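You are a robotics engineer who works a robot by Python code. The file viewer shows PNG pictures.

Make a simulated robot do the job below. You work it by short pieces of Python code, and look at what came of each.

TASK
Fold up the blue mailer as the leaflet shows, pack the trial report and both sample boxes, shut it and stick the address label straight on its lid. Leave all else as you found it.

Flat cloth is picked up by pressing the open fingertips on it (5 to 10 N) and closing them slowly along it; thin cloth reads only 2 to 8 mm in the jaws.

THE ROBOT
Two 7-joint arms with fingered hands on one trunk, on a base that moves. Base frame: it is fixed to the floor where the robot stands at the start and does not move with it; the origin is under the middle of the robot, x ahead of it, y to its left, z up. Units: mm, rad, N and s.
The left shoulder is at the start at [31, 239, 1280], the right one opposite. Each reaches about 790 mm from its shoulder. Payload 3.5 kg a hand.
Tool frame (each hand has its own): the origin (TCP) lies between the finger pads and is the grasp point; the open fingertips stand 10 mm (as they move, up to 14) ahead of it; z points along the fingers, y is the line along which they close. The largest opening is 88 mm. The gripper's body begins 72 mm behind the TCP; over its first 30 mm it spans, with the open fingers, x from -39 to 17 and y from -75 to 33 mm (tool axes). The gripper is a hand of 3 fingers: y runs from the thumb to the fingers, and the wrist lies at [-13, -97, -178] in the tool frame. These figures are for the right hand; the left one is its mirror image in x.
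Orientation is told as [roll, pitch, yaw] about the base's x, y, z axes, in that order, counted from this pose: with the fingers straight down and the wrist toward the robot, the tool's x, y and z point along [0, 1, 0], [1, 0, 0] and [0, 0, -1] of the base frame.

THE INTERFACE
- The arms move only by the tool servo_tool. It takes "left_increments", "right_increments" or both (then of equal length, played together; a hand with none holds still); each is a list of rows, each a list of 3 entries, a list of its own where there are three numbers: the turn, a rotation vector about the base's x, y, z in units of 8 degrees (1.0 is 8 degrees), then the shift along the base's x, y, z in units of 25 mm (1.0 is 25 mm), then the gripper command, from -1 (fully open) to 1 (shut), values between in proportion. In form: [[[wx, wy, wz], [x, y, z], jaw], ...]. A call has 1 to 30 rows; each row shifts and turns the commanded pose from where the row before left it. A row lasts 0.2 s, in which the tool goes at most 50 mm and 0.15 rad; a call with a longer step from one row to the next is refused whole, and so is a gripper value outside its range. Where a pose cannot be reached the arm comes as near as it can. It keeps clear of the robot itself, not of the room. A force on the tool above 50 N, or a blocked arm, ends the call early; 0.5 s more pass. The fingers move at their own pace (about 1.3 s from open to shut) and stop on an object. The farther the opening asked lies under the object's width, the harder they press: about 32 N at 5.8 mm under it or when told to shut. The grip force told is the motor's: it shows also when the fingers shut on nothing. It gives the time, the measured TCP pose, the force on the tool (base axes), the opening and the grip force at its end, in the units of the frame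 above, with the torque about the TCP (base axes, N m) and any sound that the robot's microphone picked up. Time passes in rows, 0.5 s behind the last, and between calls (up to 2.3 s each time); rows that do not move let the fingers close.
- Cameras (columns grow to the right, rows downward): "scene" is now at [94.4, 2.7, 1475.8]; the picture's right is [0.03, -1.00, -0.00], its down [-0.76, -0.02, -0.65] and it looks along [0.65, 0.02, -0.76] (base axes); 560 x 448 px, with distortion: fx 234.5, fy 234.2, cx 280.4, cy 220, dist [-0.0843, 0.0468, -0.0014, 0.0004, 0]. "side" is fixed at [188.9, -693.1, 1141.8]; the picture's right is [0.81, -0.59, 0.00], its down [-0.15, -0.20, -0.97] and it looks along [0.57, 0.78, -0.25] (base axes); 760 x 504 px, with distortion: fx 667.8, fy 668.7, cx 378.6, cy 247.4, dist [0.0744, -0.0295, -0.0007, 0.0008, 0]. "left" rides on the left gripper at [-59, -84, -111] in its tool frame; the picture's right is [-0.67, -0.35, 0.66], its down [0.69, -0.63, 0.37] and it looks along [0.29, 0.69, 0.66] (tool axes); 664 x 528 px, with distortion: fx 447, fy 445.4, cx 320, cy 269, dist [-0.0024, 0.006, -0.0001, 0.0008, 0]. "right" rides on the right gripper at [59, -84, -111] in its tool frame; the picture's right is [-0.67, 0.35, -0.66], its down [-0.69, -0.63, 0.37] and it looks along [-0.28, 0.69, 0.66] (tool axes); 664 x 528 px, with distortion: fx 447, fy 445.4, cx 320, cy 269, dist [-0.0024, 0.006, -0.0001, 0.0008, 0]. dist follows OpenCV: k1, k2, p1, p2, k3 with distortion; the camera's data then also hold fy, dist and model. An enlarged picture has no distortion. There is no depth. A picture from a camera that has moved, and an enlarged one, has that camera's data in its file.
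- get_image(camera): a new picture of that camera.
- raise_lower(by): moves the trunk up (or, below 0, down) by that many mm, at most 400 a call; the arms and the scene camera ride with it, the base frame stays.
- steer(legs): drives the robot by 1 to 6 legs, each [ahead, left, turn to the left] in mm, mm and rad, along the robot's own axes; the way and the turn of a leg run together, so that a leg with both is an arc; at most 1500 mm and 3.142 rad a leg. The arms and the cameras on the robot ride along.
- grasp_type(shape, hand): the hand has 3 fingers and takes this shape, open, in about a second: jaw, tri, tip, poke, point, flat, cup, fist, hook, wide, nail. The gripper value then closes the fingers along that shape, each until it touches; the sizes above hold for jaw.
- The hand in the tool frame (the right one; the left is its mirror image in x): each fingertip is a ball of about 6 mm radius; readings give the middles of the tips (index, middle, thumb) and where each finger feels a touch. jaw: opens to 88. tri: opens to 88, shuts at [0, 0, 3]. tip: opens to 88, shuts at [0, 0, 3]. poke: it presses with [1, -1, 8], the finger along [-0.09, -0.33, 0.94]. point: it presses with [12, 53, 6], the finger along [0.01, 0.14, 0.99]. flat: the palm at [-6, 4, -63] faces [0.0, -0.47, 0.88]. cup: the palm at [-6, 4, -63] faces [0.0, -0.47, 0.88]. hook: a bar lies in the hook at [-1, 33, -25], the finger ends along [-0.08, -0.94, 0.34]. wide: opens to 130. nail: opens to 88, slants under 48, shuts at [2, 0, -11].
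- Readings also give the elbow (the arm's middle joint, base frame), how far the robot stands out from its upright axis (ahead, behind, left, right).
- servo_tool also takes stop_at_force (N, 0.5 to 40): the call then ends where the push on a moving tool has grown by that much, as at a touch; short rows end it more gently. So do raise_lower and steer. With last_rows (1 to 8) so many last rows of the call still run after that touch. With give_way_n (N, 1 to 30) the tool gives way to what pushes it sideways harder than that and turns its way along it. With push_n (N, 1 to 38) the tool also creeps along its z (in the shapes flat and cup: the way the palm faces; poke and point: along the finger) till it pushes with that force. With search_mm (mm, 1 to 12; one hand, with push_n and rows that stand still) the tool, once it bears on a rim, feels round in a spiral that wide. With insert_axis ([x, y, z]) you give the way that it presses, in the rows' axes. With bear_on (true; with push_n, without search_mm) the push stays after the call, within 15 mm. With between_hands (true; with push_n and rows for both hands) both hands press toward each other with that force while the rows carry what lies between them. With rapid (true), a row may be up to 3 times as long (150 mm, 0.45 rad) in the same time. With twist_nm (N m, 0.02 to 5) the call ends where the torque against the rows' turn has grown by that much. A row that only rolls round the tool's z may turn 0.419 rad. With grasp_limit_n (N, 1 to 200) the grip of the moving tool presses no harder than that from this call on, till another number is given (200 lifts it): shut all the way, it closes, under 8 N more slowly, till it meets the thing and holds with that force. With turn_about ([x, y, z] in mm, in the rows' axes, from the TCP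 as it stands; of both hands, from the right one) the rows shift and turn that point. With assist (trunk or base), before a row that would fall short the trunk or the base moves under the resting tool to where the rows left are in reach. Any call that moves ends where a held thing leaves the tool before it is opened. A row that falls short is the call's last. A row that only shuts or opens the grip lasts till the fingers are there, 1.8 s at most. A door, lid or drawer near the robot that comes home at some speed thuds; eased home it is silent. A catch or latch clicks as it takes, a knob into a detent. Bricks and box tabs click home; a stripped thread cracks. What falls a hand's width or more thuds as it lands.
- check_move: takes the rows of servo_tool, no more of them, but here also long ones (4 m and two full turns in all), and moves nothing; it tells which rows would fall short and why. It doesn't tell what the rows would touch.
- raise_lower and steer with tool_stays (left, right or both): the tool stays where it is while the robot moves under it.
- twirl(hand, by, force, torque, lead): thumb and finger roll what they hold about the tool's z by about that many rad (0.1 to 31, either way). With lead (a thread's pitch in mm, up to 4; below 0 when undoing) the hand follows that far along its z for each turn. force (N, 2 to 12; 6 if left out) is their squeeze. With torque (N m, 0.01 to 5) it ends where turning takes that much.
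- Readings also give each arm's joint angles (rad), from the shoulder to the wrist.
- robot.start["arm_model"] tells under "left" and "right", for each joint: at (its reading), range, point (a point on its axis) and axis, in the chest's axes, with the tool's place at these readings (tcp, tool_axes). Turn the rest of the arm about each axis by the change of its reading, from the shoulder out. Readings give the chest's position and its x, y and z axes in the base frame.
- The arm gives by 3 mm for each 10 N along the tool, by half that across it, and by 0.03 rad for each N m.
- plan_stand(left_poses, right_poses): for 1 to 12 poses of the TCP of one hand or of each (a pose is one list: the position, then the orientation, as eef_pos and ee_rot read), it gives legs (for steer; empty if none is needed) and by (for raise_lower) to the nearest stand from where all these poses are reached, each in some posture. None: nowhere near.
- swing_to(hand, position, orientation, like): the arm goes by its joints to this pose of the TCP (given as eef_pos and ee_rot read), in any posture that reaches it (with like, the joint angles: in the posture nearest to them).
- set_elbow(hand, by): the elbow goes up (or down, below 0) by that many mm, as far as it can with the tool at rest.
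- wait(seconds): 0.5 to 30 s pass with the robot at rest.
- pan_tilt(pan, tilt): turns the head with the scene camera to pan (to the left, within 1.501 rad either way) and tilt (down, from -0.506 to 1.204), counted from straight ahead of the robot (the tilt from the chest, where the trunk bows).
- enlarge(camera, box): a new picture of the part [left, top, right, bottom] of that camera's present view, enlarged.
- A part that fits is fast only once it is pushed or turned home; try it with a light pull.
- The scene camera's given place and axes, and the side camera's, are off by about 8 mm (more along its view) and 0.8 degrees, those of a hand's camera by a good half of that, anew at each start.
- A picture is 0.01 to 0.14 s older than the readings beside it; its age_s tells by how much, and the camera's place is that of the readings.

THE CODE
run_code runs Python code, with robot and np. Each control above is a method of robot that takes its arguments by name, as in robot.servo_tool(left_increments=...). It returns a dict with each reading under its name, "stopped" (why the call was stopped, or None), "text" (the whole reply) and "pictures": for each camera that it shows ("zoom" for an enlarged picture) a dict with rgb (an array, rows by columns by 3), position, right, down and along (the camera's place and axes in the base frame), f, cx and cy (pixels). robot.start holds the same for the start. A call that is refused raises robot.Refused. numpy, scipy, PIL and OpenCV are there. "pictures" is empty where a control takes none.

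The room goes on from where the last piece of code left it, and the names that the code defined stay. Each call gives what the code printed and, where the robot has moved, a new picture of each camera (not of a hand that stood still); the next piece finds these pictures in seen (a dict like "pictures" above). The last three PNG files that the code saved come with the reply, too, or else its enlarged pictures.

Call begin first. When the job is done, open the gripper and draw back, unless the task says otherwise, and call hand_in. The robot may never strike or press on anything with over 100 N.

Request:
begin()

```text
The code runs in /workdir/runs/start0.
clock: 0.0
left_eef_pos: [532.5, 174.6, 1053.2]
left_ee_rot: [-0.002, 0.001, 0.0]
left_force: [0.2, -0.6, 0.5]
left_moment: [0.0, -0.05, 0.0]
left_grip_width: 87.9
left_finger_force: 0.0
left_shape: jaw
left_fingertips: [[-5.4, 48.8, 1.7], [9.4, 49.2, 3.2], [-0.2, -50.0, 1.3]]
left_joint angles: [0.646, 0.194, -0.105, 1.81, 0.878, -2.168, 1.068]
left_elbow: [228.1, 273.7, 1054.9]
right_eef_pos: [416.0, -211.7, 1075.5]
right_ee_rot: [-0.002, 0.002, 0.0]
right_force: [1.7, -0.2, -0.3]
right_moment: [0.03, -0.02, 0.01]
right_grip_width: 87.3
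right_finger_force: 0.0
right_shape: jaw
right_fingertips: [[5.1, 49.6, 2.3], [-8.8, 50.0, 3.0], [0.0, -50.4, 0.6]]
right_joint angles: [0.461, -0.176, 0.18, 2.311, 0.981, -2.744, 0.998]
right_elbow: [166.0, -180.3, 1012.3]
trunk travel left (down, up): [-351.0, 103.0]
robot x, y, heading: [-1.8, -1.9, -0.005]
stands out: [597.0, 230.0, 330.0, 309.0]
chest position: [-18.2, 0.4, 1275.6]
chest axes: [[0.9995, 0.0, -0.0321], [0.0, 1.0, -0.0002], [0.0321, 0.0002, 0.9995]]
head pan, tilt: [0.028, 0.831]
at 0 s; pictures: scene, right, left, side
```

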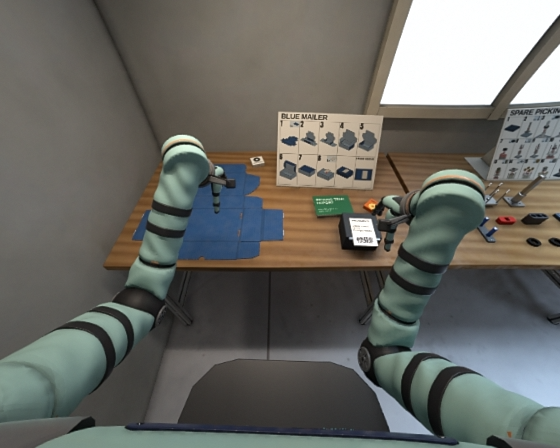

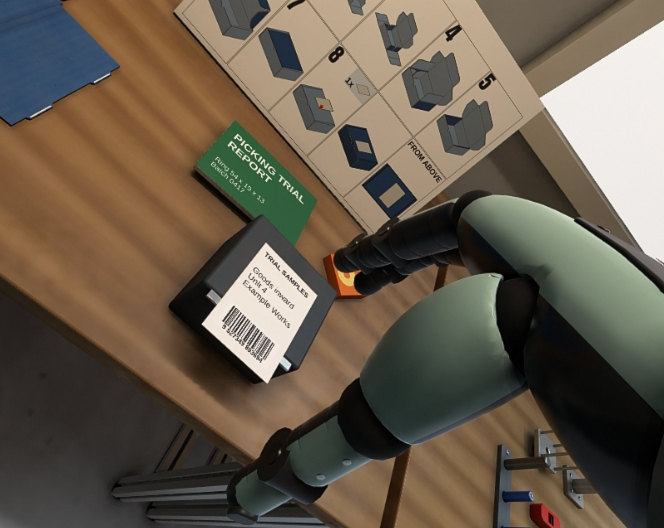

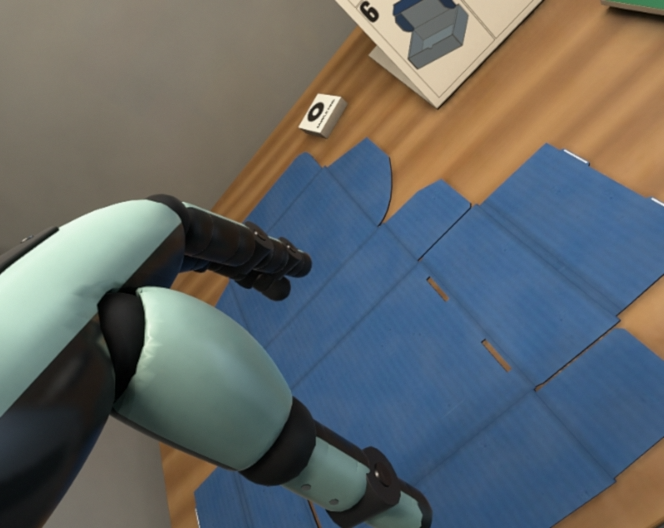

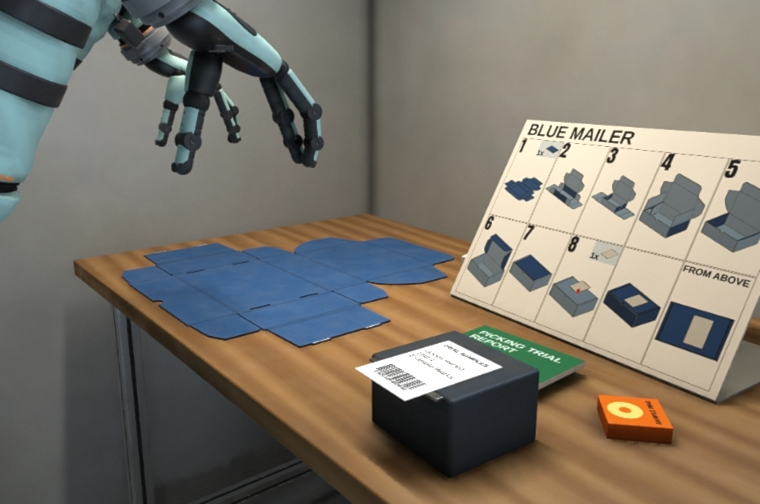

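```python
print(robot.start.keys())
print(robot.start['arm_model'])
for k,v in robot.start['pictures'].items():
    print(k,{a:(b if a!='rgb' else b.shape) for a,b in v.items()})
r=robot.enlarge(camera='scene',box=[270,105,390,195])
r=robot.enlarge(camera='side',box=[490,120,660,240])
r=robot.enlarge(camera='side',box=[450,215,650,345])
```

```text
dict_keys(['stopped', 'text', 'clock', 'left_eef_pos', 'left_ee_rot', 'left_force', 'left_moment', 'left_grip_width', 'left_finger_force', 'left_shape', 'left_fingertips', 'left_joint angles', 'left_elbow', 'right_eef_pos', 'right_ee_rot', 'right_force', 'right_moment', 'right_grip_width', 'right_finger_force', 'right_shape', 'right_fingertips', 'right_joint angles', 'right_elbow', 'trunk travel left (down, up)', 'robot x, y, heading', 'stands out', 'chest position', 'chest axes', 'head pan, tilt', 'pictures', 'arm_model'])
{'left': {'at': [0.64542, 0.19373, -0.10402, 1.80903, 0.8786, -2.16735, 1.06797], 'range': [[-1.15192, 2.96706], [-0.40143, 2.56563], [-2.56563, 2.56563], [0.03491, 2.51327], [-2.86234, 2.86234], [-2.86234, 2.86234], [-3.00197, 3.00197]], 'point': [[37.3, 172.8, 1.2], [49.2, 239.0, 5.0], [103.4, 251.1, -66.2], [252.6, 271.2, -216.6], [331.8, 245.4, -169.0], [452.8, 186.8, -28.7], [487.4, 186.8, -71.5]], 'axis': [[0.0006, -0.9553, -0.2957], [0.7976, -0.1779, 0.5764], [-0.5999, -0.1336, 0.7889], [-0.1457, -0.9512, -0.2719], [-0.6229, 0.3018, -0.7218], [-0.9045, -0.4176, -0.087], [-0.6276, -0.0005, 0.7785]], 'slides': [False, False, False, False, False, False, False], 'tcp': [555.5, 174.2, -203.2], 'tool_axes': [[-0.0003, 1.0, 0.0003], [0.9995, 0.0003, 0.0327], [0.0327, 0.0003, -0.9995]]}, 'right': {'at': [0.46007, -0.17575, 0.17907, 2.31082, 0.98157, -2.74313, 0.99798], 'range': [[-1.15192, 2.96706], [-0.40143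, 2.56563], [-2.56563, 2.56563], [0.03491, 2.51327], [-2.86234, 2.86234], [-2.86234, 2.86234], [-3.00197, 3.00197]], 'point': [[37.3, -173.2, 1.1], [46.1, -240.0, 3.1], [81.9, -221.7, -77.8], [192.0, -180.4, -255.1], [255.8, -192.4, -184.5], [335.5, -225.2, -10.2], [370.0, -225.1, -53.1]], 'axis': [[-0.0006, -0.9554, 0.2954], [-0.8951, -0.1311, -0.4261], [0.3966, 0.2023, -0.8954], [0.0409, -0.9784, -0.2029], [0.4099, -0.1688, 0.8964], [0.8807, -0.469, 0.067], [0.6274, 0.0004, -0.7787]], 'slides': [False, False, False, False, False, False, False], 'tcp': [438.1, -212.4, -184.8], 'tool_axes': [[-0.0004, 1.0, 0.0003], [0.9995, 0.0004, 0.0324], [0.0324, 0.0003, -0.9995]]}}
scene {'position': array([  94.4,    2.7, 1475.8]), 'right': array([ 2.830e-02, -9.996e-01, -7.000e-04]), 'down': array([-0.7588, -0.021 , -0.6509]), 'along': array([ 0.6507,  0.019 , -0.7591]), 'f': 234.5, 'cx': 280.4, 'cy': 220.0, 'fy': 234.2, 'dist': array([-0.0843,  0.0468, -0.0014,  0.0004,  0.    ]), 'model': 'radial', 'age_s': 0.048, 'rgb': (448, 560, 3)}
right {'position': array([ 332.1, -153.5, 1187.8]), 'right': array([ 0.3499, -0.6702,  0.6546]), 'down': array([-0.6304, -0.6853, -0.3646]), 'along': array([ 0.693 , -0.2851, -0.6622]), 'f': 447.0, 'cx': 320.0, 'cy': 269.0, 'fy': 445.4, 'dist': array([-0.0024,  0.006 , -0.0001,  0.0008,  0.    ]), 'model': 'radial', 'age_s': 0.033, 'rgb': (528, 664, 3)}
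left {'position': array([ 448.5,  115.1, 1163.4]), 'right': array([-0.349 , -0.6702, -0.655 ]), 'down': array([-0.63  ,  0.6852, -0.3655]), 'along': array([ 0.6937,  0.2852, -0.6614]), 'f': 447.0, 'cx': 320.0, 'cy': 269.0, 'fy': 445.4, 'dist': array([-0.0024,  0.006 , -0.0001,  0.0008,  0.    ]), 'model': 'radial', 'age_s': 0.037, 'rgb': (528, 664, 3)}
side {'position': array([ 188.9, -693.1, 1141.8]), 'right': array([ 0.8081, -0.589 ,  0.    ]), 'down': array([-0.1489, -0.2042, -0.9675]), 'along': array([ 0.5699,  0.7819, -0.2527]), 'f': 667.8, 'cx': 378.6, 'cy': 247.4, 'fy': 668.7, 'dist': array([ 0.0744, -0.0295, -0.0007,  0.0008,  0.    ]), 'model': 'radial', 'age_s': 0.043, 'rgb': (504, 760, 3)}
at 0 s; pictures: 002_zoom.png, 003_zoom.png, 004_zoom.png
```

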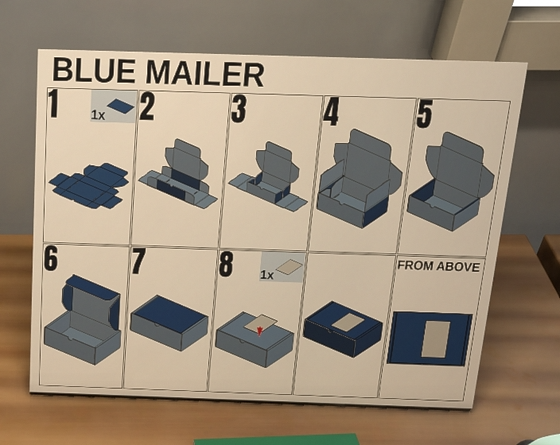

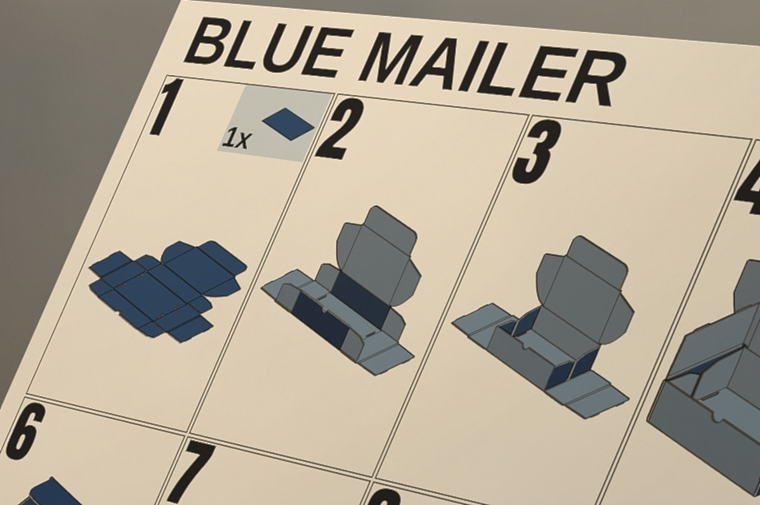

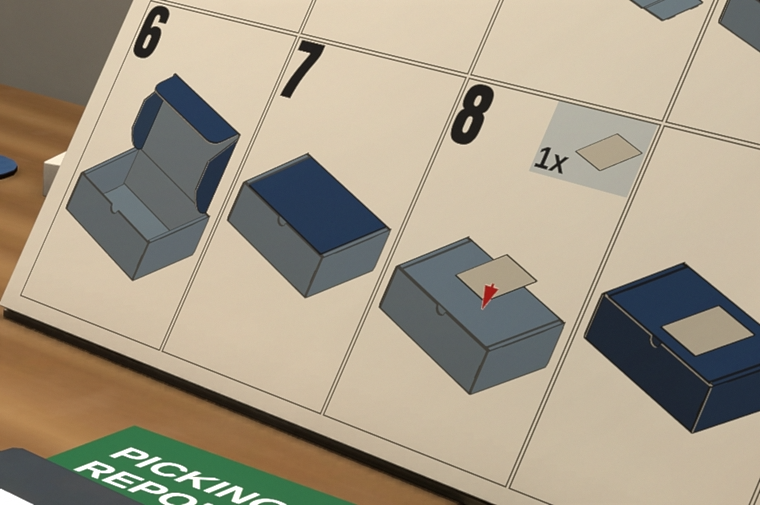

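```python
r=robot.enlarge(camera='side',box=[545,160,660,240])
r=robot.enlarge(camera='side',box=[635,160,760,260])
r=robot.enlarge(camera='side',box=[590,260,760,380])
```

```text
at 0 s; pictures: 005_zoom.png, 006_zoom.png, 007_zoom.png
```

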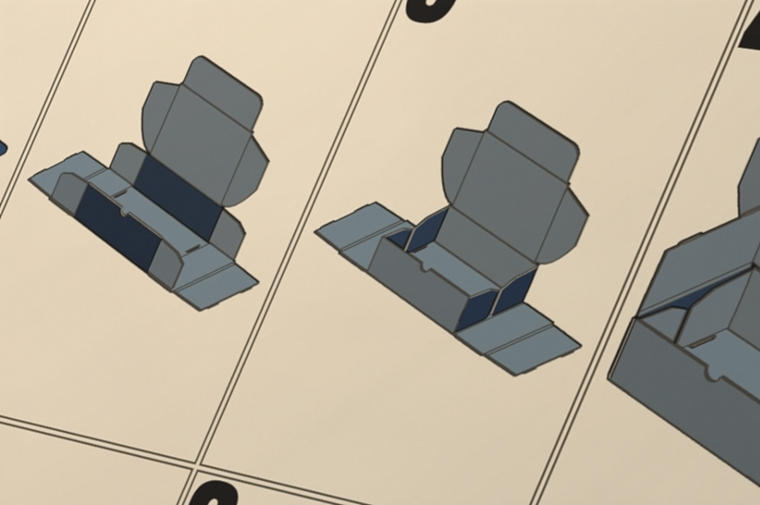

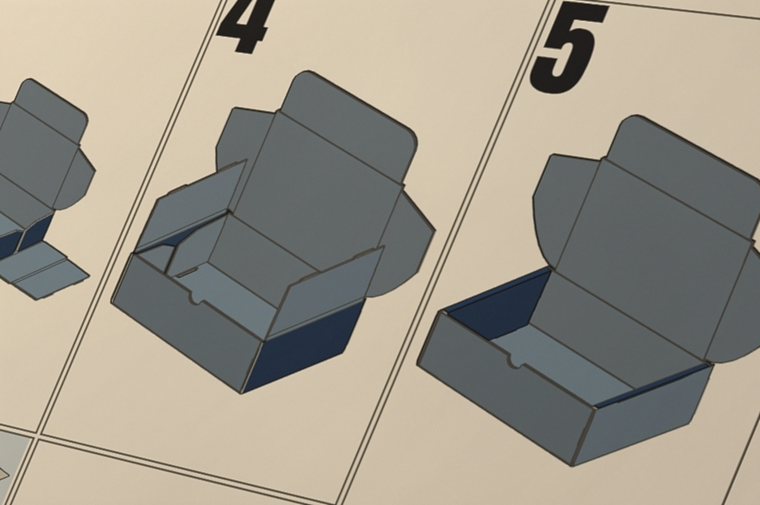

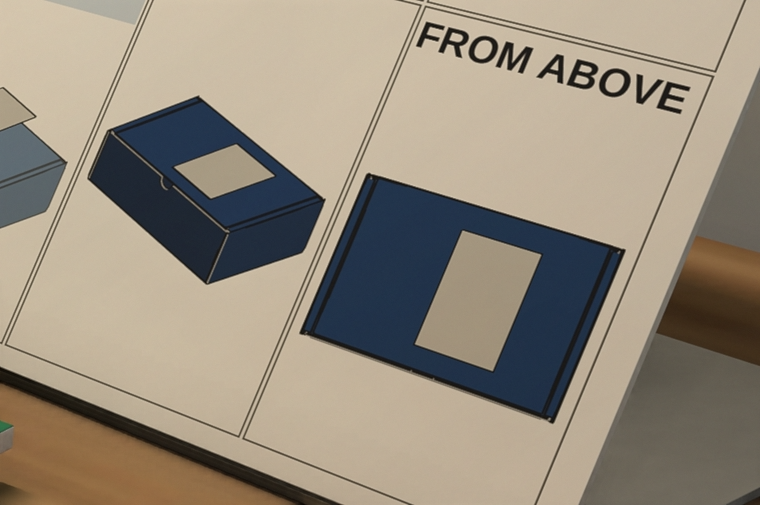

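```python
import cv2, numpy as np
from PIL import Image
from scipy.spatial.transform import Rotation as Rot
np.set_printoptions(precision=2,suppress=True,linewidth=160)
def camK(c):
    K=np.array([[c['f'],0,c['cx']],[0,c.get('fy',c['f']),c['cy']],[0,0,1.]])
    d=np.array(c['dist'],float) if c.get('dist') is not None else np.zeros(5)
    R=np.array([c['right'],c['down'],c['along']],float)
    return K,d,R,np.array(c['position'],float)
def ray(c,uv):
    K,d,R,p=camK(c)
    n=cv2.undistortPoints(np.array([[uv]],float),K,d)[0,0]
    v=R.T@np.array([n[0],n[1],1.]); return p,v/np.linalg.norm(v)
def onz(c,uv,z):
    p,v=ray(c,uv); return p+v*(z-p[2])/v[2]
def proj(c,P):
    K,d,R,p=camK(c)
    P=np.atleast_2d(np.array(P,float)); X=(P-p)@R.T
    uv,_=cv2.projectPoints(X,np.zeros(3),np.zeros(3),K,d); return uv[:,0]
def tri(*obs):
    A=np.zeros((3,3));b=np.zeros(3);rs=[]
    for c,uv in obs:
        p,v=ray(c,uv);M=np.eye(3)-np.outer(v,v);A+=M;b+=M@p;rs.append((p,M))
    X=np.linalg.solve(A,b); return X,[float(np.linalg.norm(M@(X-p))) for p,M in rs]
P0=robot.start['pictures']
print(tri((P0['left'],(550,143)),(P0['side'],(389,321))))
print(tri((P0['right'],(119,68)),(P0['side'],(389,321))))
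print(tri((P0['right'],(11,125)),(P0['side'],(300,346))))
print(tri((P0['scene'],(283,239)),(P0['side'],(300,346))))
print(tri((P0['scene'],(283,210)),(P0['side'],(389,321))))
r=robot.enlarge(camera='side',box=[110,200,470,400])
r=robot.enlarge(camera='side',box=[340,310,560,480])
r=robot.enlarge(camera='right',box=[150,190,380,400])
```

```text
(array([724.33,  14.34, 804.13]), [1.8142034405656444, 1.8142034405656218])
(array([716.2 ,   1.22, 811.54]), [3.826656176381422, 3.826656176381521])
(array([574.66,  -1.84, 810.66]), [4.357501446109258, 4.357501446109477])
(array([578.02,   8.2 , 805.55]), [2.3936607030224146, 2.3936607030225714])
(array([720.49,  10.89, 805.12]), [0.4906094641171703, 0.49060946411724116])
at 0 s; pictures: 008_zoom.png, 009_zoom.png, 010_zoom.png
```

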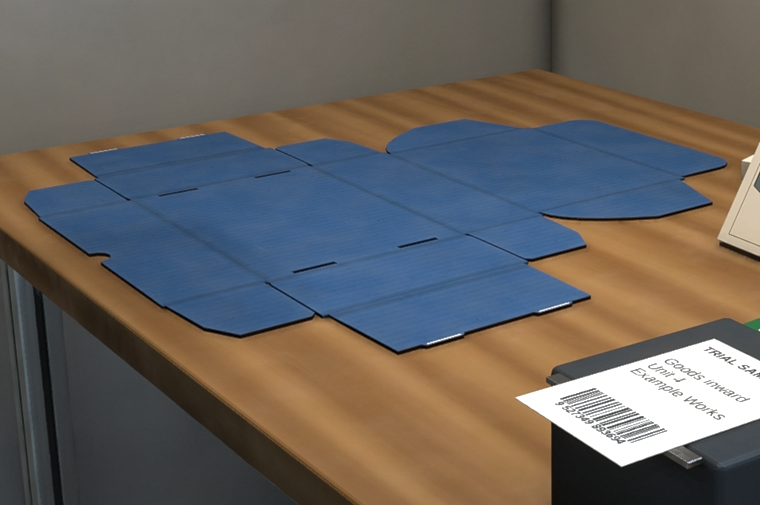

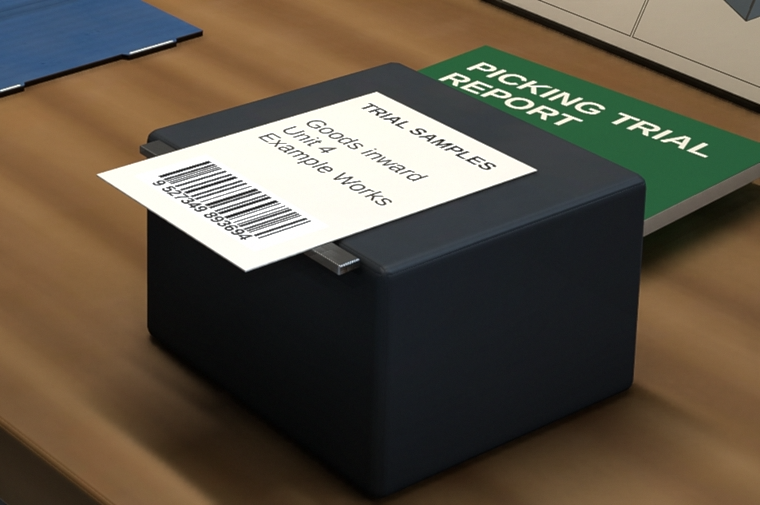

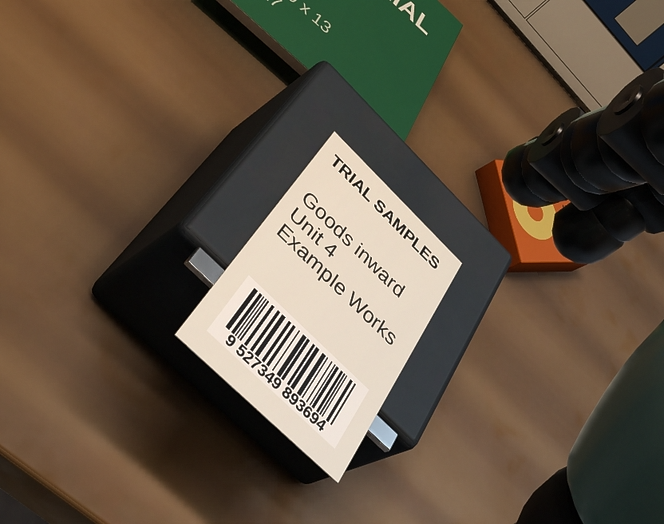

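```python
R0=np.array([[0,1,0],[1,0,0],[0,0,-1.]]).T
def RPY(r=0,p=0,y=0): return Rot.from_euler('xyz',[r,p,y]).as_matrix()@R0
def toRPY(R): return Rot.from_matrix(R@R0.T).as_euler('xyz')
D=np.pi/180
class St: pass
S=St(); S.last=robot.start; S.jaw={'left':-1,'right':-1}
def upd(r):
    if 'left_eef_pos' in r: S.last=r
    return r
def pose(h):
    r=S.last; return np.array(r[h+'_eef_pos'],float),RPY(*r[h+'_ee_rot'])
def tips(h):
    p,R=pose(h); return p+np.array(S.last[h+'_fingertips'])@R.T
def show(h=None):
    r=S.last
    for k in ([h] if h else ['left','right']):
        print(k,'pos',r[k+'_eef_pos'],'rot',np.round(np.array(r[k+'_ee_rot'])/D,1),'F',r[k+'_force'],'w',r[k+'_grip_width'],'ff',r[k+'_finger_force'],r[k+'_shape'])
    if r.get('stopped'): print('STOPPED',r['stopped'])
def mkrows(p,R,wps,step=25,rstep=0.12,n=None):
    rows=[]
    for i,(q,Q,j) in enumerate(wps):
        q=np.array(q,float); dp=q-p; w=Rot.from_matrix(Q@R.T).as_rotvec()
        k=n[i] if n else max(1,int(np.ceil(max(np.linalg.norm(dp)/step,np.linalg.norm(w)/rstep))))
        for _ in range(k): rows.append([(w/k/(8*D)).tolist(),(dp/k/25).tolist(),float(j)])
        p,R=q,Q
    return rows
def play(L=None,Rr=None,**kw):
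    n=max(len(L or []),len(Rr or []))
    def pad(x):
        return x+[[[0,0,0],[0,0,0],x[-1][2]]]*(n-len(x))
    if L: L=pad(L); S.jaw['left']=L[-1][2]
    if Rr: Rr=pad(Rr); S.jaw['right']=Rr[-1][2]
    for i in range(0,n,30):
        a={}
        if L: a['left_increments']=L[i:i+30]
        if Rr: a['right_increments']=Rr[i:i+30]
        r=upd(robot.servo_tool(**a,**kw))
        if r.get('stopped'): print('STOPPED',r['stopped']); break
    return r
def go(h,q=None,Q=None,j=None,step=30,rstep=0.12,**kw):
    p,R=pose(h)
    rows=mkrows(p,R,[(p if q is None else q,R if Q is None else Q,S.jaw[h] if j is None else j)],step,rstep)
    return play(rows,None,**kw) if h=='left' else play(None,rows,**kw)
r=go('left',[480,430,1150])
print(r['text'])
```

```text
clock: 3.3
left_eef_pos: [478.8, 428.5, 1153.4]
left_ee_rot: [-0.002, 0.001, 0.0]
left_force: [-0.3, 0.5, -0.2]
left_moment: [0.0, -0.02, -0.03]
left_grip_width: 87.9
left_finger_force: 0.0
left_shape: jaw
left_fingertips: [[-5.4, 48.8, 1.7], [9.4, 49.2, 3.2], [-0.2, -50.0, 1.3]]
left_joint angles: [0.599, 0.693, 0.398, 1.812, 1.597, -2.447, 0.935]
left_elbow: [200.8, 421.3, 1109.9]
right_eef_pos: [415.1, -211.8, 1075.3]
right_ee_rot: [-0.004, 0.004, 0.0]
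right_force: [-0.7, -0.8, -0.6]
right_moment: [0.01, -0.04, 0.01]
right_grip_width: 87.3
right_finger_force: 0.0
right_shape: jaw
right_fingertips: [[5.1, 49.6, 2.3], [-8.8, 50.0, 3.0], [0.0, -50.4, 0.6]]
right_joint angles: [0.461, -0.175, 0.18, 2.307, 0.983, -2.742, 0.998]
right_elbow: [167.6, -181.2, 1017.4]
left joints allow a turn about the tool's z of: [1.571, -1.396]
trunk travel left (down, up): [-351.0, 103.0]
robot x, y, heading: [-1.8, -1.9, -0.005]
stands out: [543.0, 230.0, 501.0, 307.0]
chest position: [-18.4, 1.7, 1277.0]
chest axes: [[0.9995, 0.0, -0.0317], [0.0, 1.0, -0.0011], [0.0317, 0.0011, 0.9995]]
head pan, tilt: [0.028, 0.831]
at 3 s; pictures: scene, left, side
```

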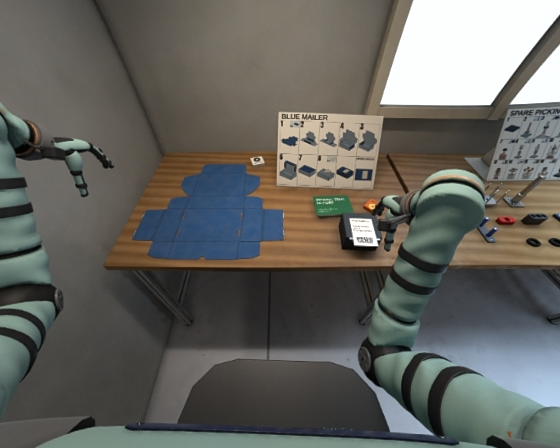

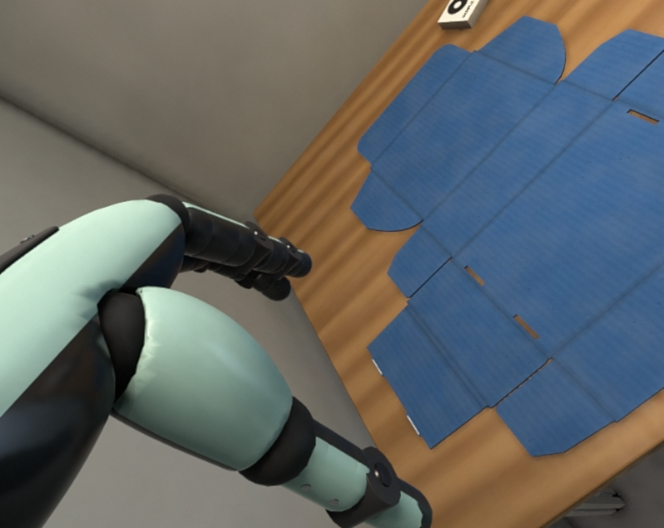

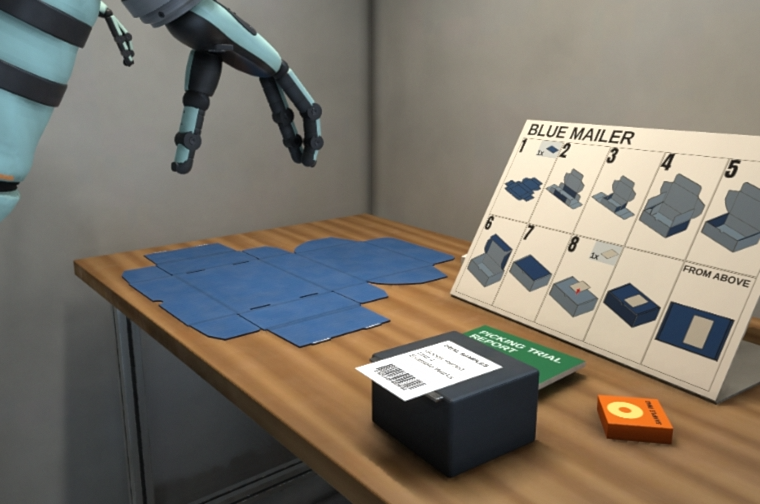

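```python
def topview(c,z,xr,yr,s=2,grid=50,name='top.png'):
    xs=np.arange(xr[1],xr[0],-1/s); ys=np.arange(yr[1],yr[0],-1/s)
    X,Y=np.meshgrid(xs,ys,indexing='ij')
    P=np.stack([X,Y,np.full_like(X,z)],-1).reshape(-1,3)
    K,d,R,p=camK(c); Xc=(P-p)@R.T
    x=Xc[:,0]/Xc[:,2]; y=Xc[:,1]/Xc[:,2]; r2=x*x+y*y
    k=1+d[0]*r2+d[1]*r2*r2+d[4]*r2**3
    xd=x*k+2*d[2]*x*y+d[3]*(r2+2*x*x); yd=y*k+d[2]*(r2+2*y*y)+2*d[3]*x*y
    u=(K[0,0]*xd+K[0,2]).reshape(X.shape).astype('f4'); v=(K[1,1]*yd+K[1,2]).reshape(X.shape).astype('f4')
    im=cv2.remap(np.ascontiguousarray(c['rgb']),u,v,cv2.INTER_CUBIC)
    if grid:
        ov=im.copy()
        for gx in range(int(np.ceil(xr[0]/grid)*grid),int(xr[1]),grid):
            r=int((xr[1]-gx)*s); cv2.line(ov,(0,r),(im.shape[1],r),(255,255,0),1); cv2.putText(im,str(gx),(2,r-2),0,0.4,(255,255,255),1); cv2.putText(ov,str(gx),(2,r-2),0,0.4,(255,255,255),1)
        for gy in range(int(np.ceil(yr[0]/grid)*grid),int(yr[1]),grid):
            cc=int((yr[1]-gy)*s); cv2.line(ov,(cc,0),(cc,im.shape[0]),(255,255,0),1); cv2.putText(im,str(gy),(cc+2,12),0,0.4,(255,255,255),1); cv2.putText(ov,str(gy),(cc+2,12),0,0.4,(255,255,255),1)
        im=cv2.addWeighted(im,0.75,ov,0.25,0)
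    if name: Image.fromarray(im).save(name)
    return im
def zoom(cam,box): return robot.enlarge(camera=cam,box=[int(b) for b in box])['pictures']['zoom']
z1=zoom('scene',[100,140,300,280])
print({a:b for a,b in z1.items() if a!='rgb'})
Image.fromarray(z1['rgb']).save('a.png')
topview(z1,805,(440,1040),(-60,600),s=1.5,name='b.png')
topview(seen['left'],805,(440,1040),(-60,600),s=1.5,name='c.png')
L1=seen['left']
```

```text
{'position': array([  94. ,    4. , 1476.2]), 'right': array([ 0.03, -1.  ,  0.  ]), 'down': array([-0.76, -0.02, -0.65]), 'along': array([ 0.65,  0.02, -0.76]), 'f': 633.5, 'cx': 506.6, 'cy': 249.8, 'age_s': 0.026}
at 3 s; pictures: a.png, b.png, c.png
```

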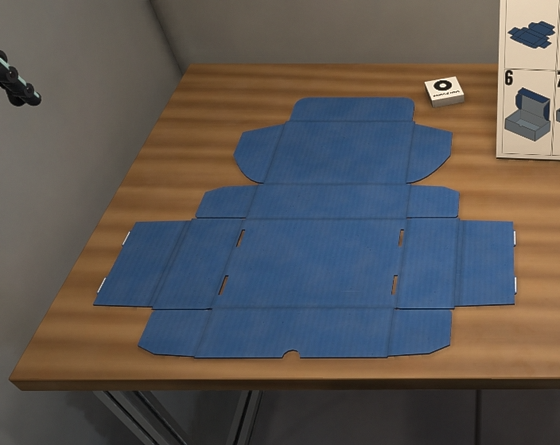

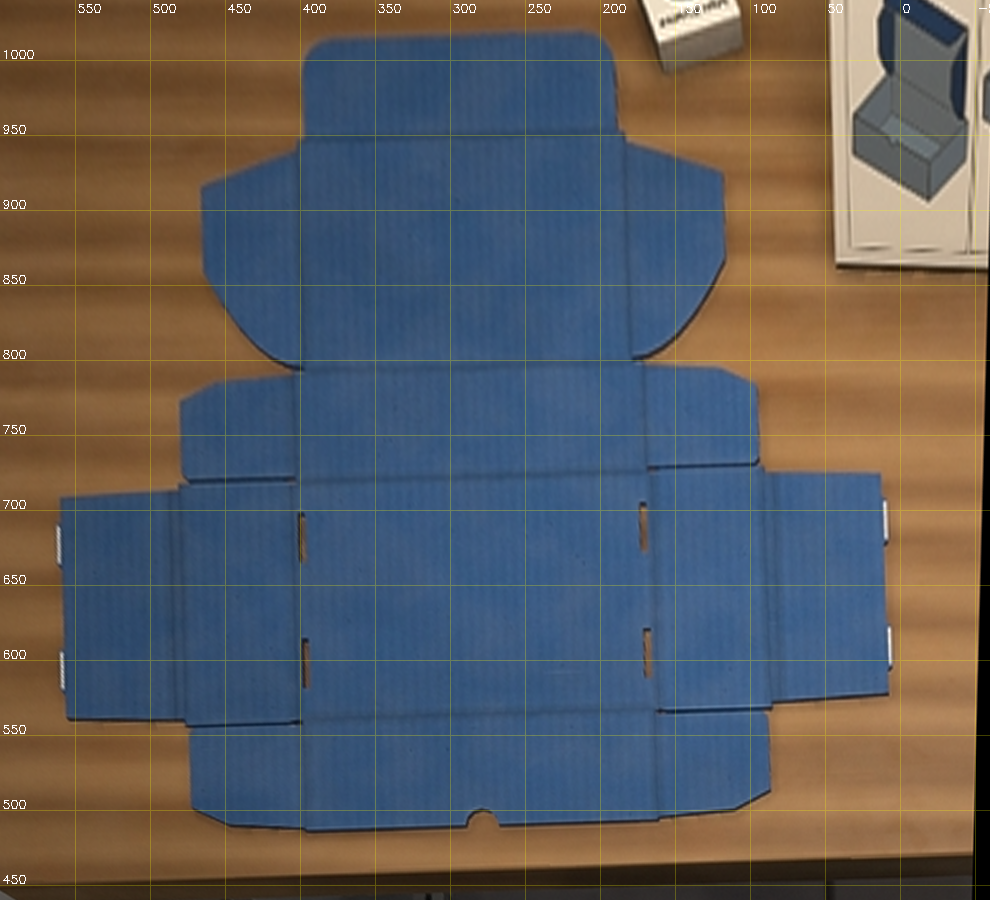

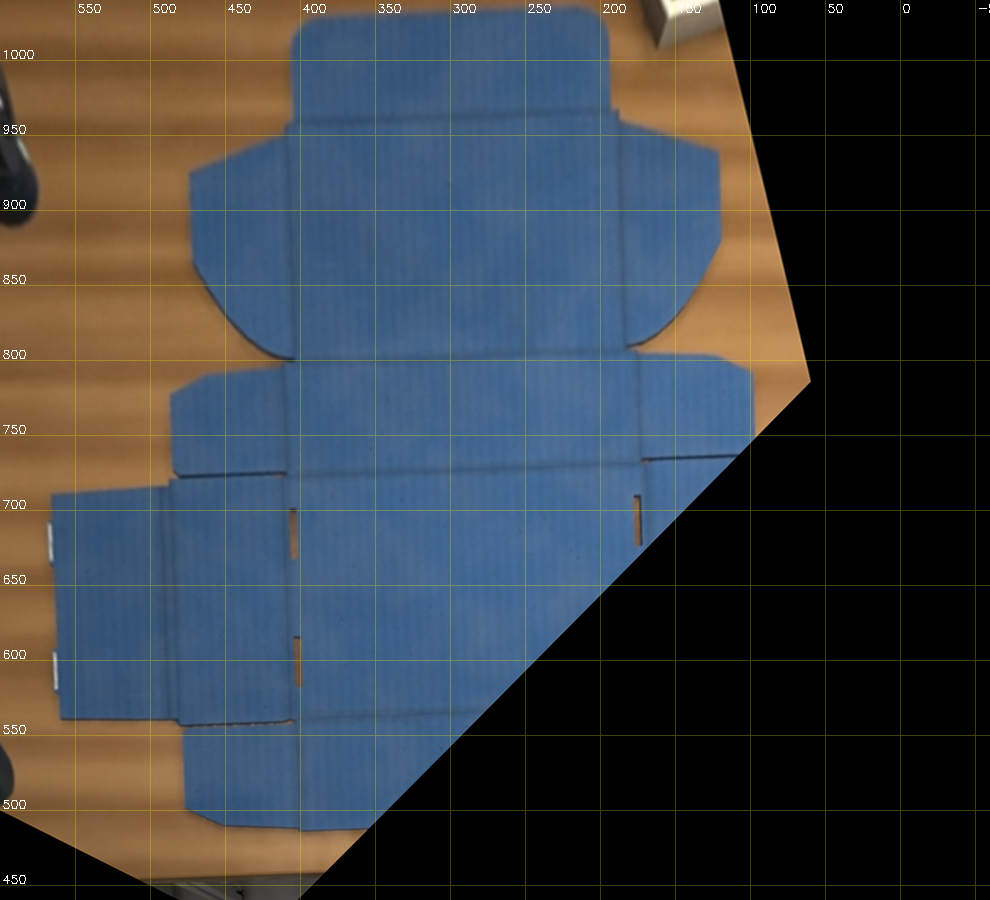

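```python
sc=seen['scene']
for uv in [(125,410),(150,355),(168,312)]: print('wall/floor',onz(sc,uv,0))
for uv in [(105,266),(163,153),(388,153),(412,267)]: print('table',onz(sc,uv,805))
for uv in [(190,323),(362,323),(220,361),(345,363),(180,420)]: print('floor',onz(sc,uv,0), onz(sc,uv,300))
a=zoom('side',[280,290,406,374]); 
b=zoom('side',[500,320,700,452])
upd(robot.pan_tilt(pan=0.8,tilt=0.9))
```

```text
wall/floor [ 83.96 780.53   0.  ]
wall/floor [324.11 753.07   0.  ]
wall/floor [570.36 729.7   -0.  ]
table [450.33 598.07 805.  ]
table [1107.19  638.06  805.  ]
table [1138.48 -519.02  805.  ]
table [ 477.79 -417.88  805.  ]
floor [510.09 570.59   0.  ] [425.53 455.44 300.  ]
floor [ 541.41 -483.52    0.  ] [ 450.49 -384.45  300.  ]
floor [311.88 347.33   0.  ] [267.61 277.55 300.  ]
floor [ 321.69 -348.56    0.  ] [ 275.42 -276.91  300.  ]
floor [ 52.3  494.93   0.  ] [ 60.77 395.16 300.  ]
at 5 s; pictures: scene, side, 014_zoom.png, 015_zoom.png
```

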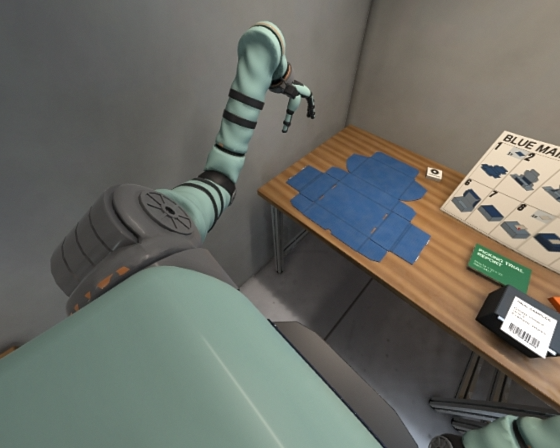

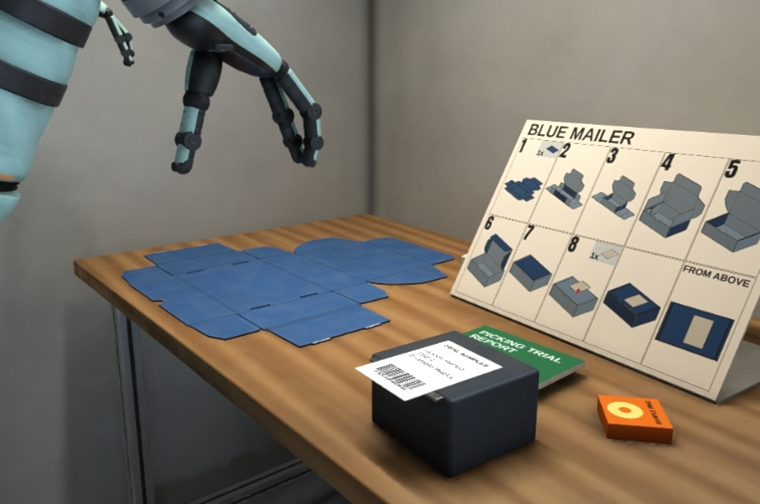

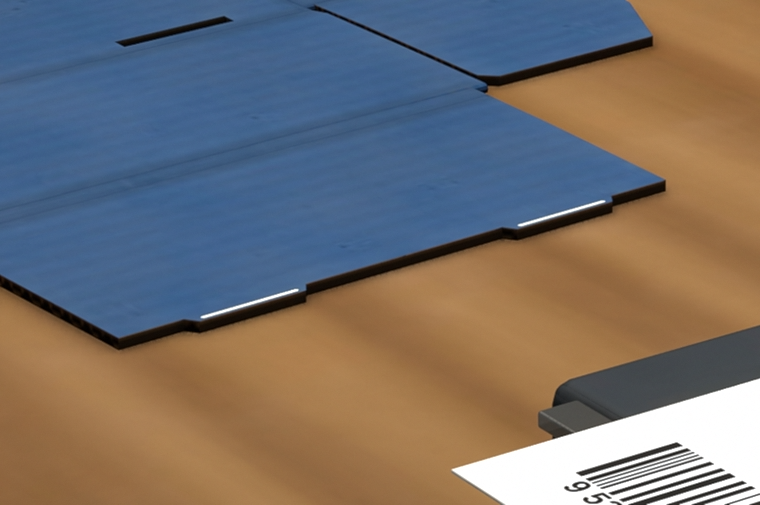

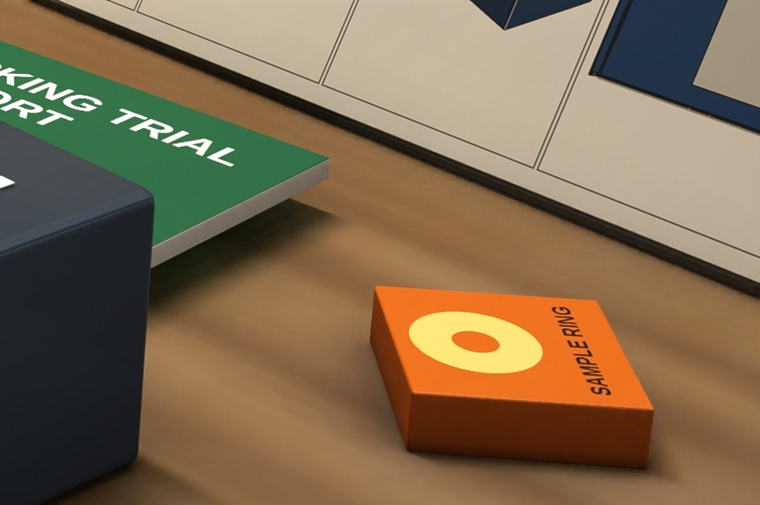

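```python
def inter2(o1,o2):
    p,v=ray(*o1);q,w=ray(*o2)
    t=np.linalg.solve(np.array([v[:2],-w[:2]]).T,(q-p)[:2]); return (p+v*t[0])
print('corner',inter2((seen['scene'],(366,30)),(seen['side'],(371,100))), inter2((sc,(135,80)),(seen['side'],(371,100))))
for uv in [(240,314),(275,275),(300,245)]: print('wall/floor',onz(seen['scene'],uv,0))
print(onz(seen['scene'],(279,273),0))
upd(robot.pan_tilt(pan=0.0,tilt=0.85))
z=zoom('scene',[300,180,400,260])
r=robot.check_move(left_increments=[[[0,0,0],[7,-5,-12],-1]])
print(r['text'] if 'text' in r else r)
r=robot.plan_stand(left_poses=[[500,300,815,0,0,0],[900,300,815,0,0,0]],right_poses=[[500,250,815,0,0,0],[900,200,815,0,0,0]])
print(r)
```

```text
corner [1172.    687.68 1183.84] [1142.3   645.96 1137.81]
wall/floor [137.75 537.39   0.  ]
wall/floor [468.55 574.06   0.  ]
wall/floor [758.81 615.93   0.  ]
[497.73 565.6    0.  ]
every row is in reach
left fingertips at the last pose, as now bent (base frame): [[704.0, 299.0, 850.0], [705.0, 313.0, 849.0], [605.0, 304.0, 851.0]]
{'stopped': None, 'text': 'legs: None\nby: None', 'legs': None, 'by': None, 'pictures': {}}
at 6 s; pictures: scene, side, 019_zoom.png
```

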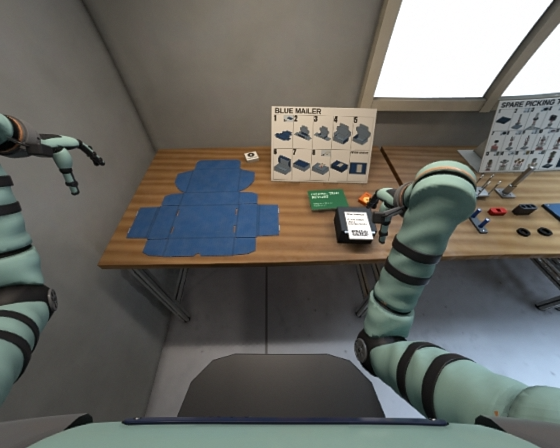

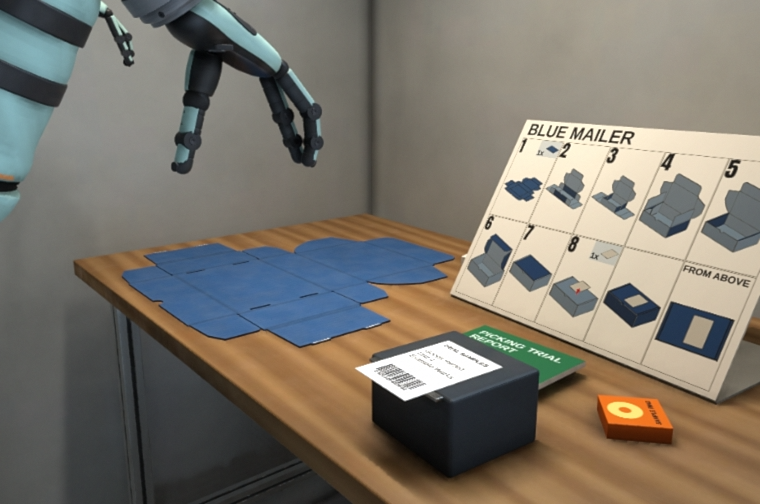

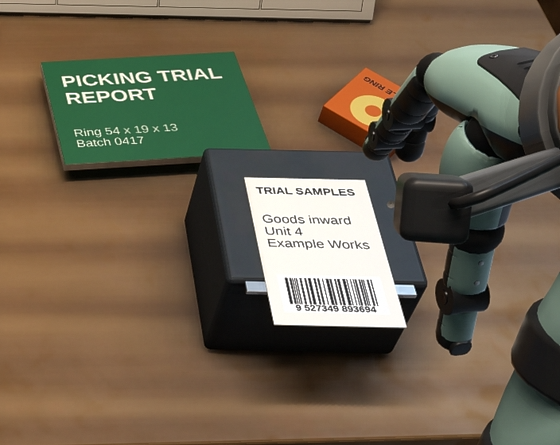

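```python
r=go('right',[500,-150,1020],RPY(0,0,-0.6))
show('right')
ims=[]
def snap(box=[60,0,460,300]):
    return zoom('side',box)['rgb']
print(proj(seen['side'],pose('right')[0]))
u,v=proj(seen['side'],pose('right')[0])[0]
box=[max(0,u-260),0,u+140,v+40]
for sh,js in [('jaw',[-1,1]),('nail',[-0.1,1]),('poke',[None]),('point',[None])]:
    r=upd(robot.grasp_type(shape=sh,hand='right')); S.jaw['right']=-1
    for j in js:
        if j is not None: r=play(None,[[[0,0,0],[0,0,0],j]]*2)
        print(sh,j,r['right_grip_width'],r['right_fingertips'])
        im=snap(box); ims.append(cv2.resize(im,None,fx=0.7,fy=0.7))
Image.fromarray(np.vstack([np.hstack(ims[i:i+2]) for i in (0,2,4)])).save('a.png')
```

```text
right pos [498.0, -147.8, 1021.6] rot [  0.3  -0.2 -34.4] F [0.1, 0.4, -0.6] w 87.4 ff 0.1 jaw
[[303.19 203.94]]
jaw -1 87.4 [[5.1, 49.6, 2.3], [-8.8, 50.0, 3.0], [0.0, -50.4, 0.6]]
jaw 1 0.2 [[5.2, -2.0, 1.9], [-9.3, -1.3, 1.8], [-1.1, 2.7, 0.1]]
nail -0.1 48.5 [[0.4, 29.8, -8.9], [-8.0, -3.5, -39.0], [0.0, -30.1, -11.4]]
nail 1 0.1 [[3.7, 2.2, -11.2], [-8.0, -3.3, -39.6], [1.1, -4.5, -10.5]]
poke None 0.1 [[1.9, 5.2, 3.4], [-7.7, -2.3, -36.9], [9.8, 1.8, -32.1]]
point None 0.1 [[12.0, 56.6, -1.8], [-8.4, -7.5, -44.2], [16.1, 27.7, -23.2]]
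at 22 s; pictures: scene, right, side, a.png
```

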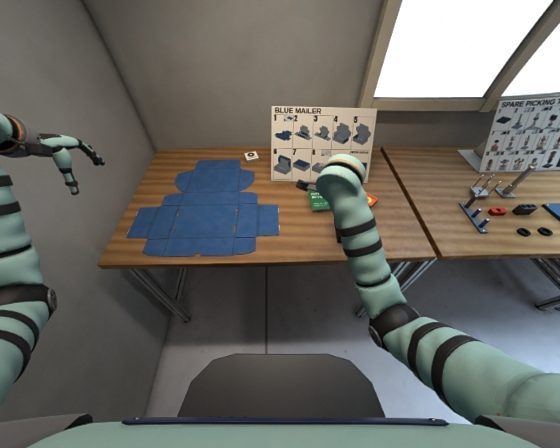

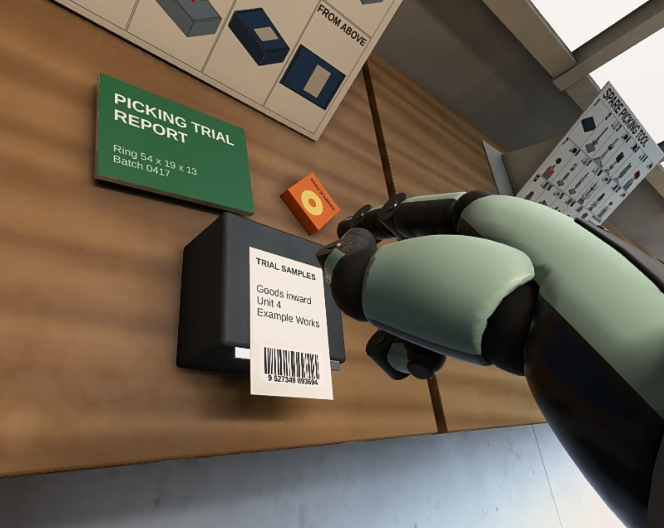

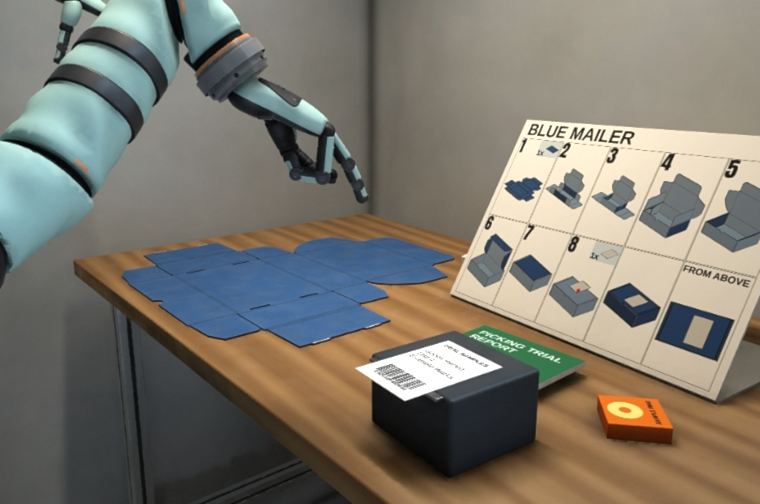

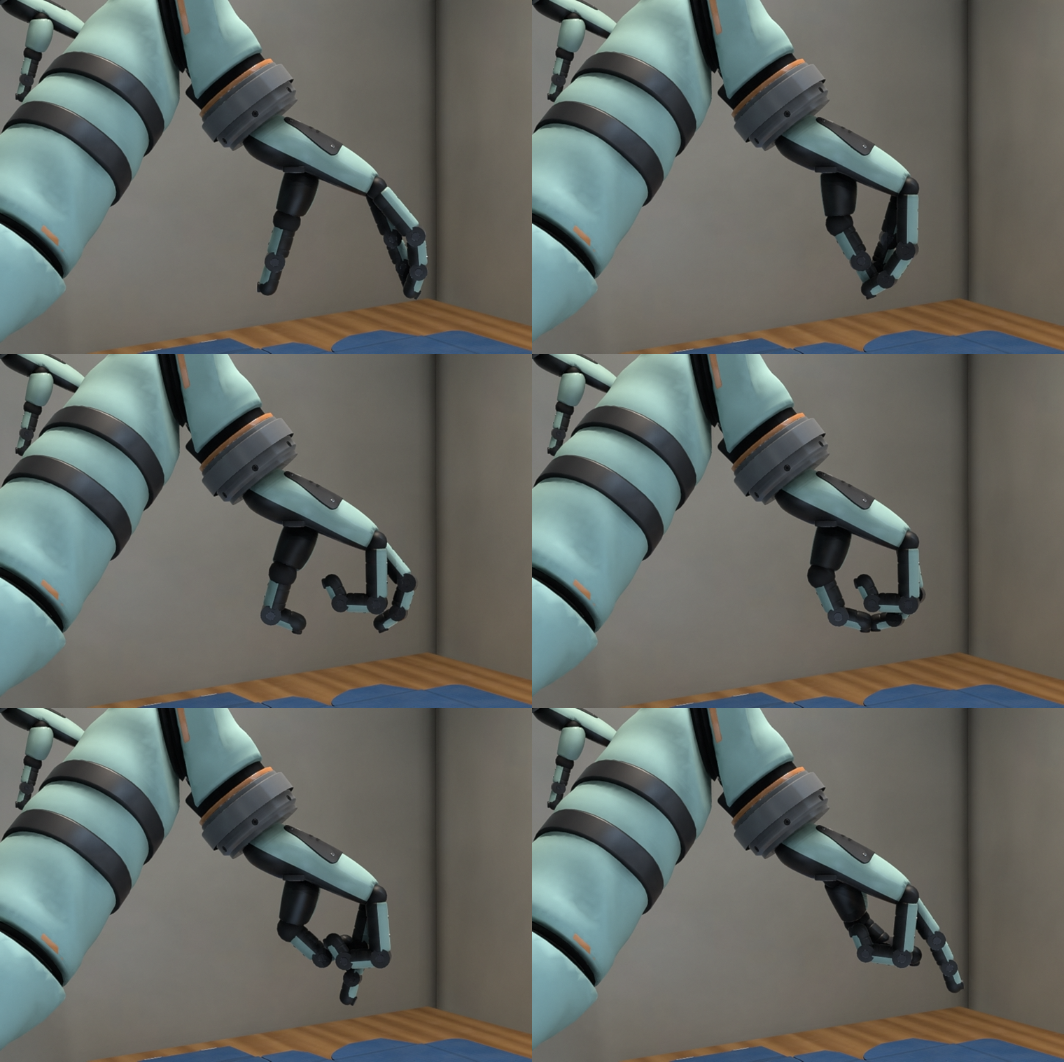

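```python
r=upd(robot.grasp_type(shape='nail',hand='right')); S.jaw['right']=-1
ims=[]
for j in [-1,-0.1]:
    r=play(None,[[[0,0,0],[0,0,0],j]]*2)
    print(r['right_grip_width'],r['right_fingertips'])
    u,v=proj(seen['side'],pose('right')[0])[0]
    z=zoom('side',[u-75,v-75,u+75,v+25]); im=z['rgb'].copy()
    for q in proj(z,tips('right')): cv2.circle(im,(int(q[0]),int(q[1])),3,(255,0,0),-1)
    ims.append(im)
Image.fromarray(np.vstack(ims)).save('a.png')
z=zoom('right',[200,200,480,500]); im=z['rgb'].copy()
for q in proj(z,tips('right')): cv2.circle(im,(int(q[0]),int(q[1])),3,(255,0,0),-1)
Image.fromarray(im).save('b.png')
```

```text
82.7 [[0.7, 50.4, 1.7], [-6.9, -2.6, -40.2], [0.0, -50.4, 0.7]]
48.5 [[0.3, 29.7, -9.8], [-6.9, -2.6, -40.2], [0.4, -30.2, -10.9]]
at 26 s; pictures: scene, right, side, a.png, b.png
```

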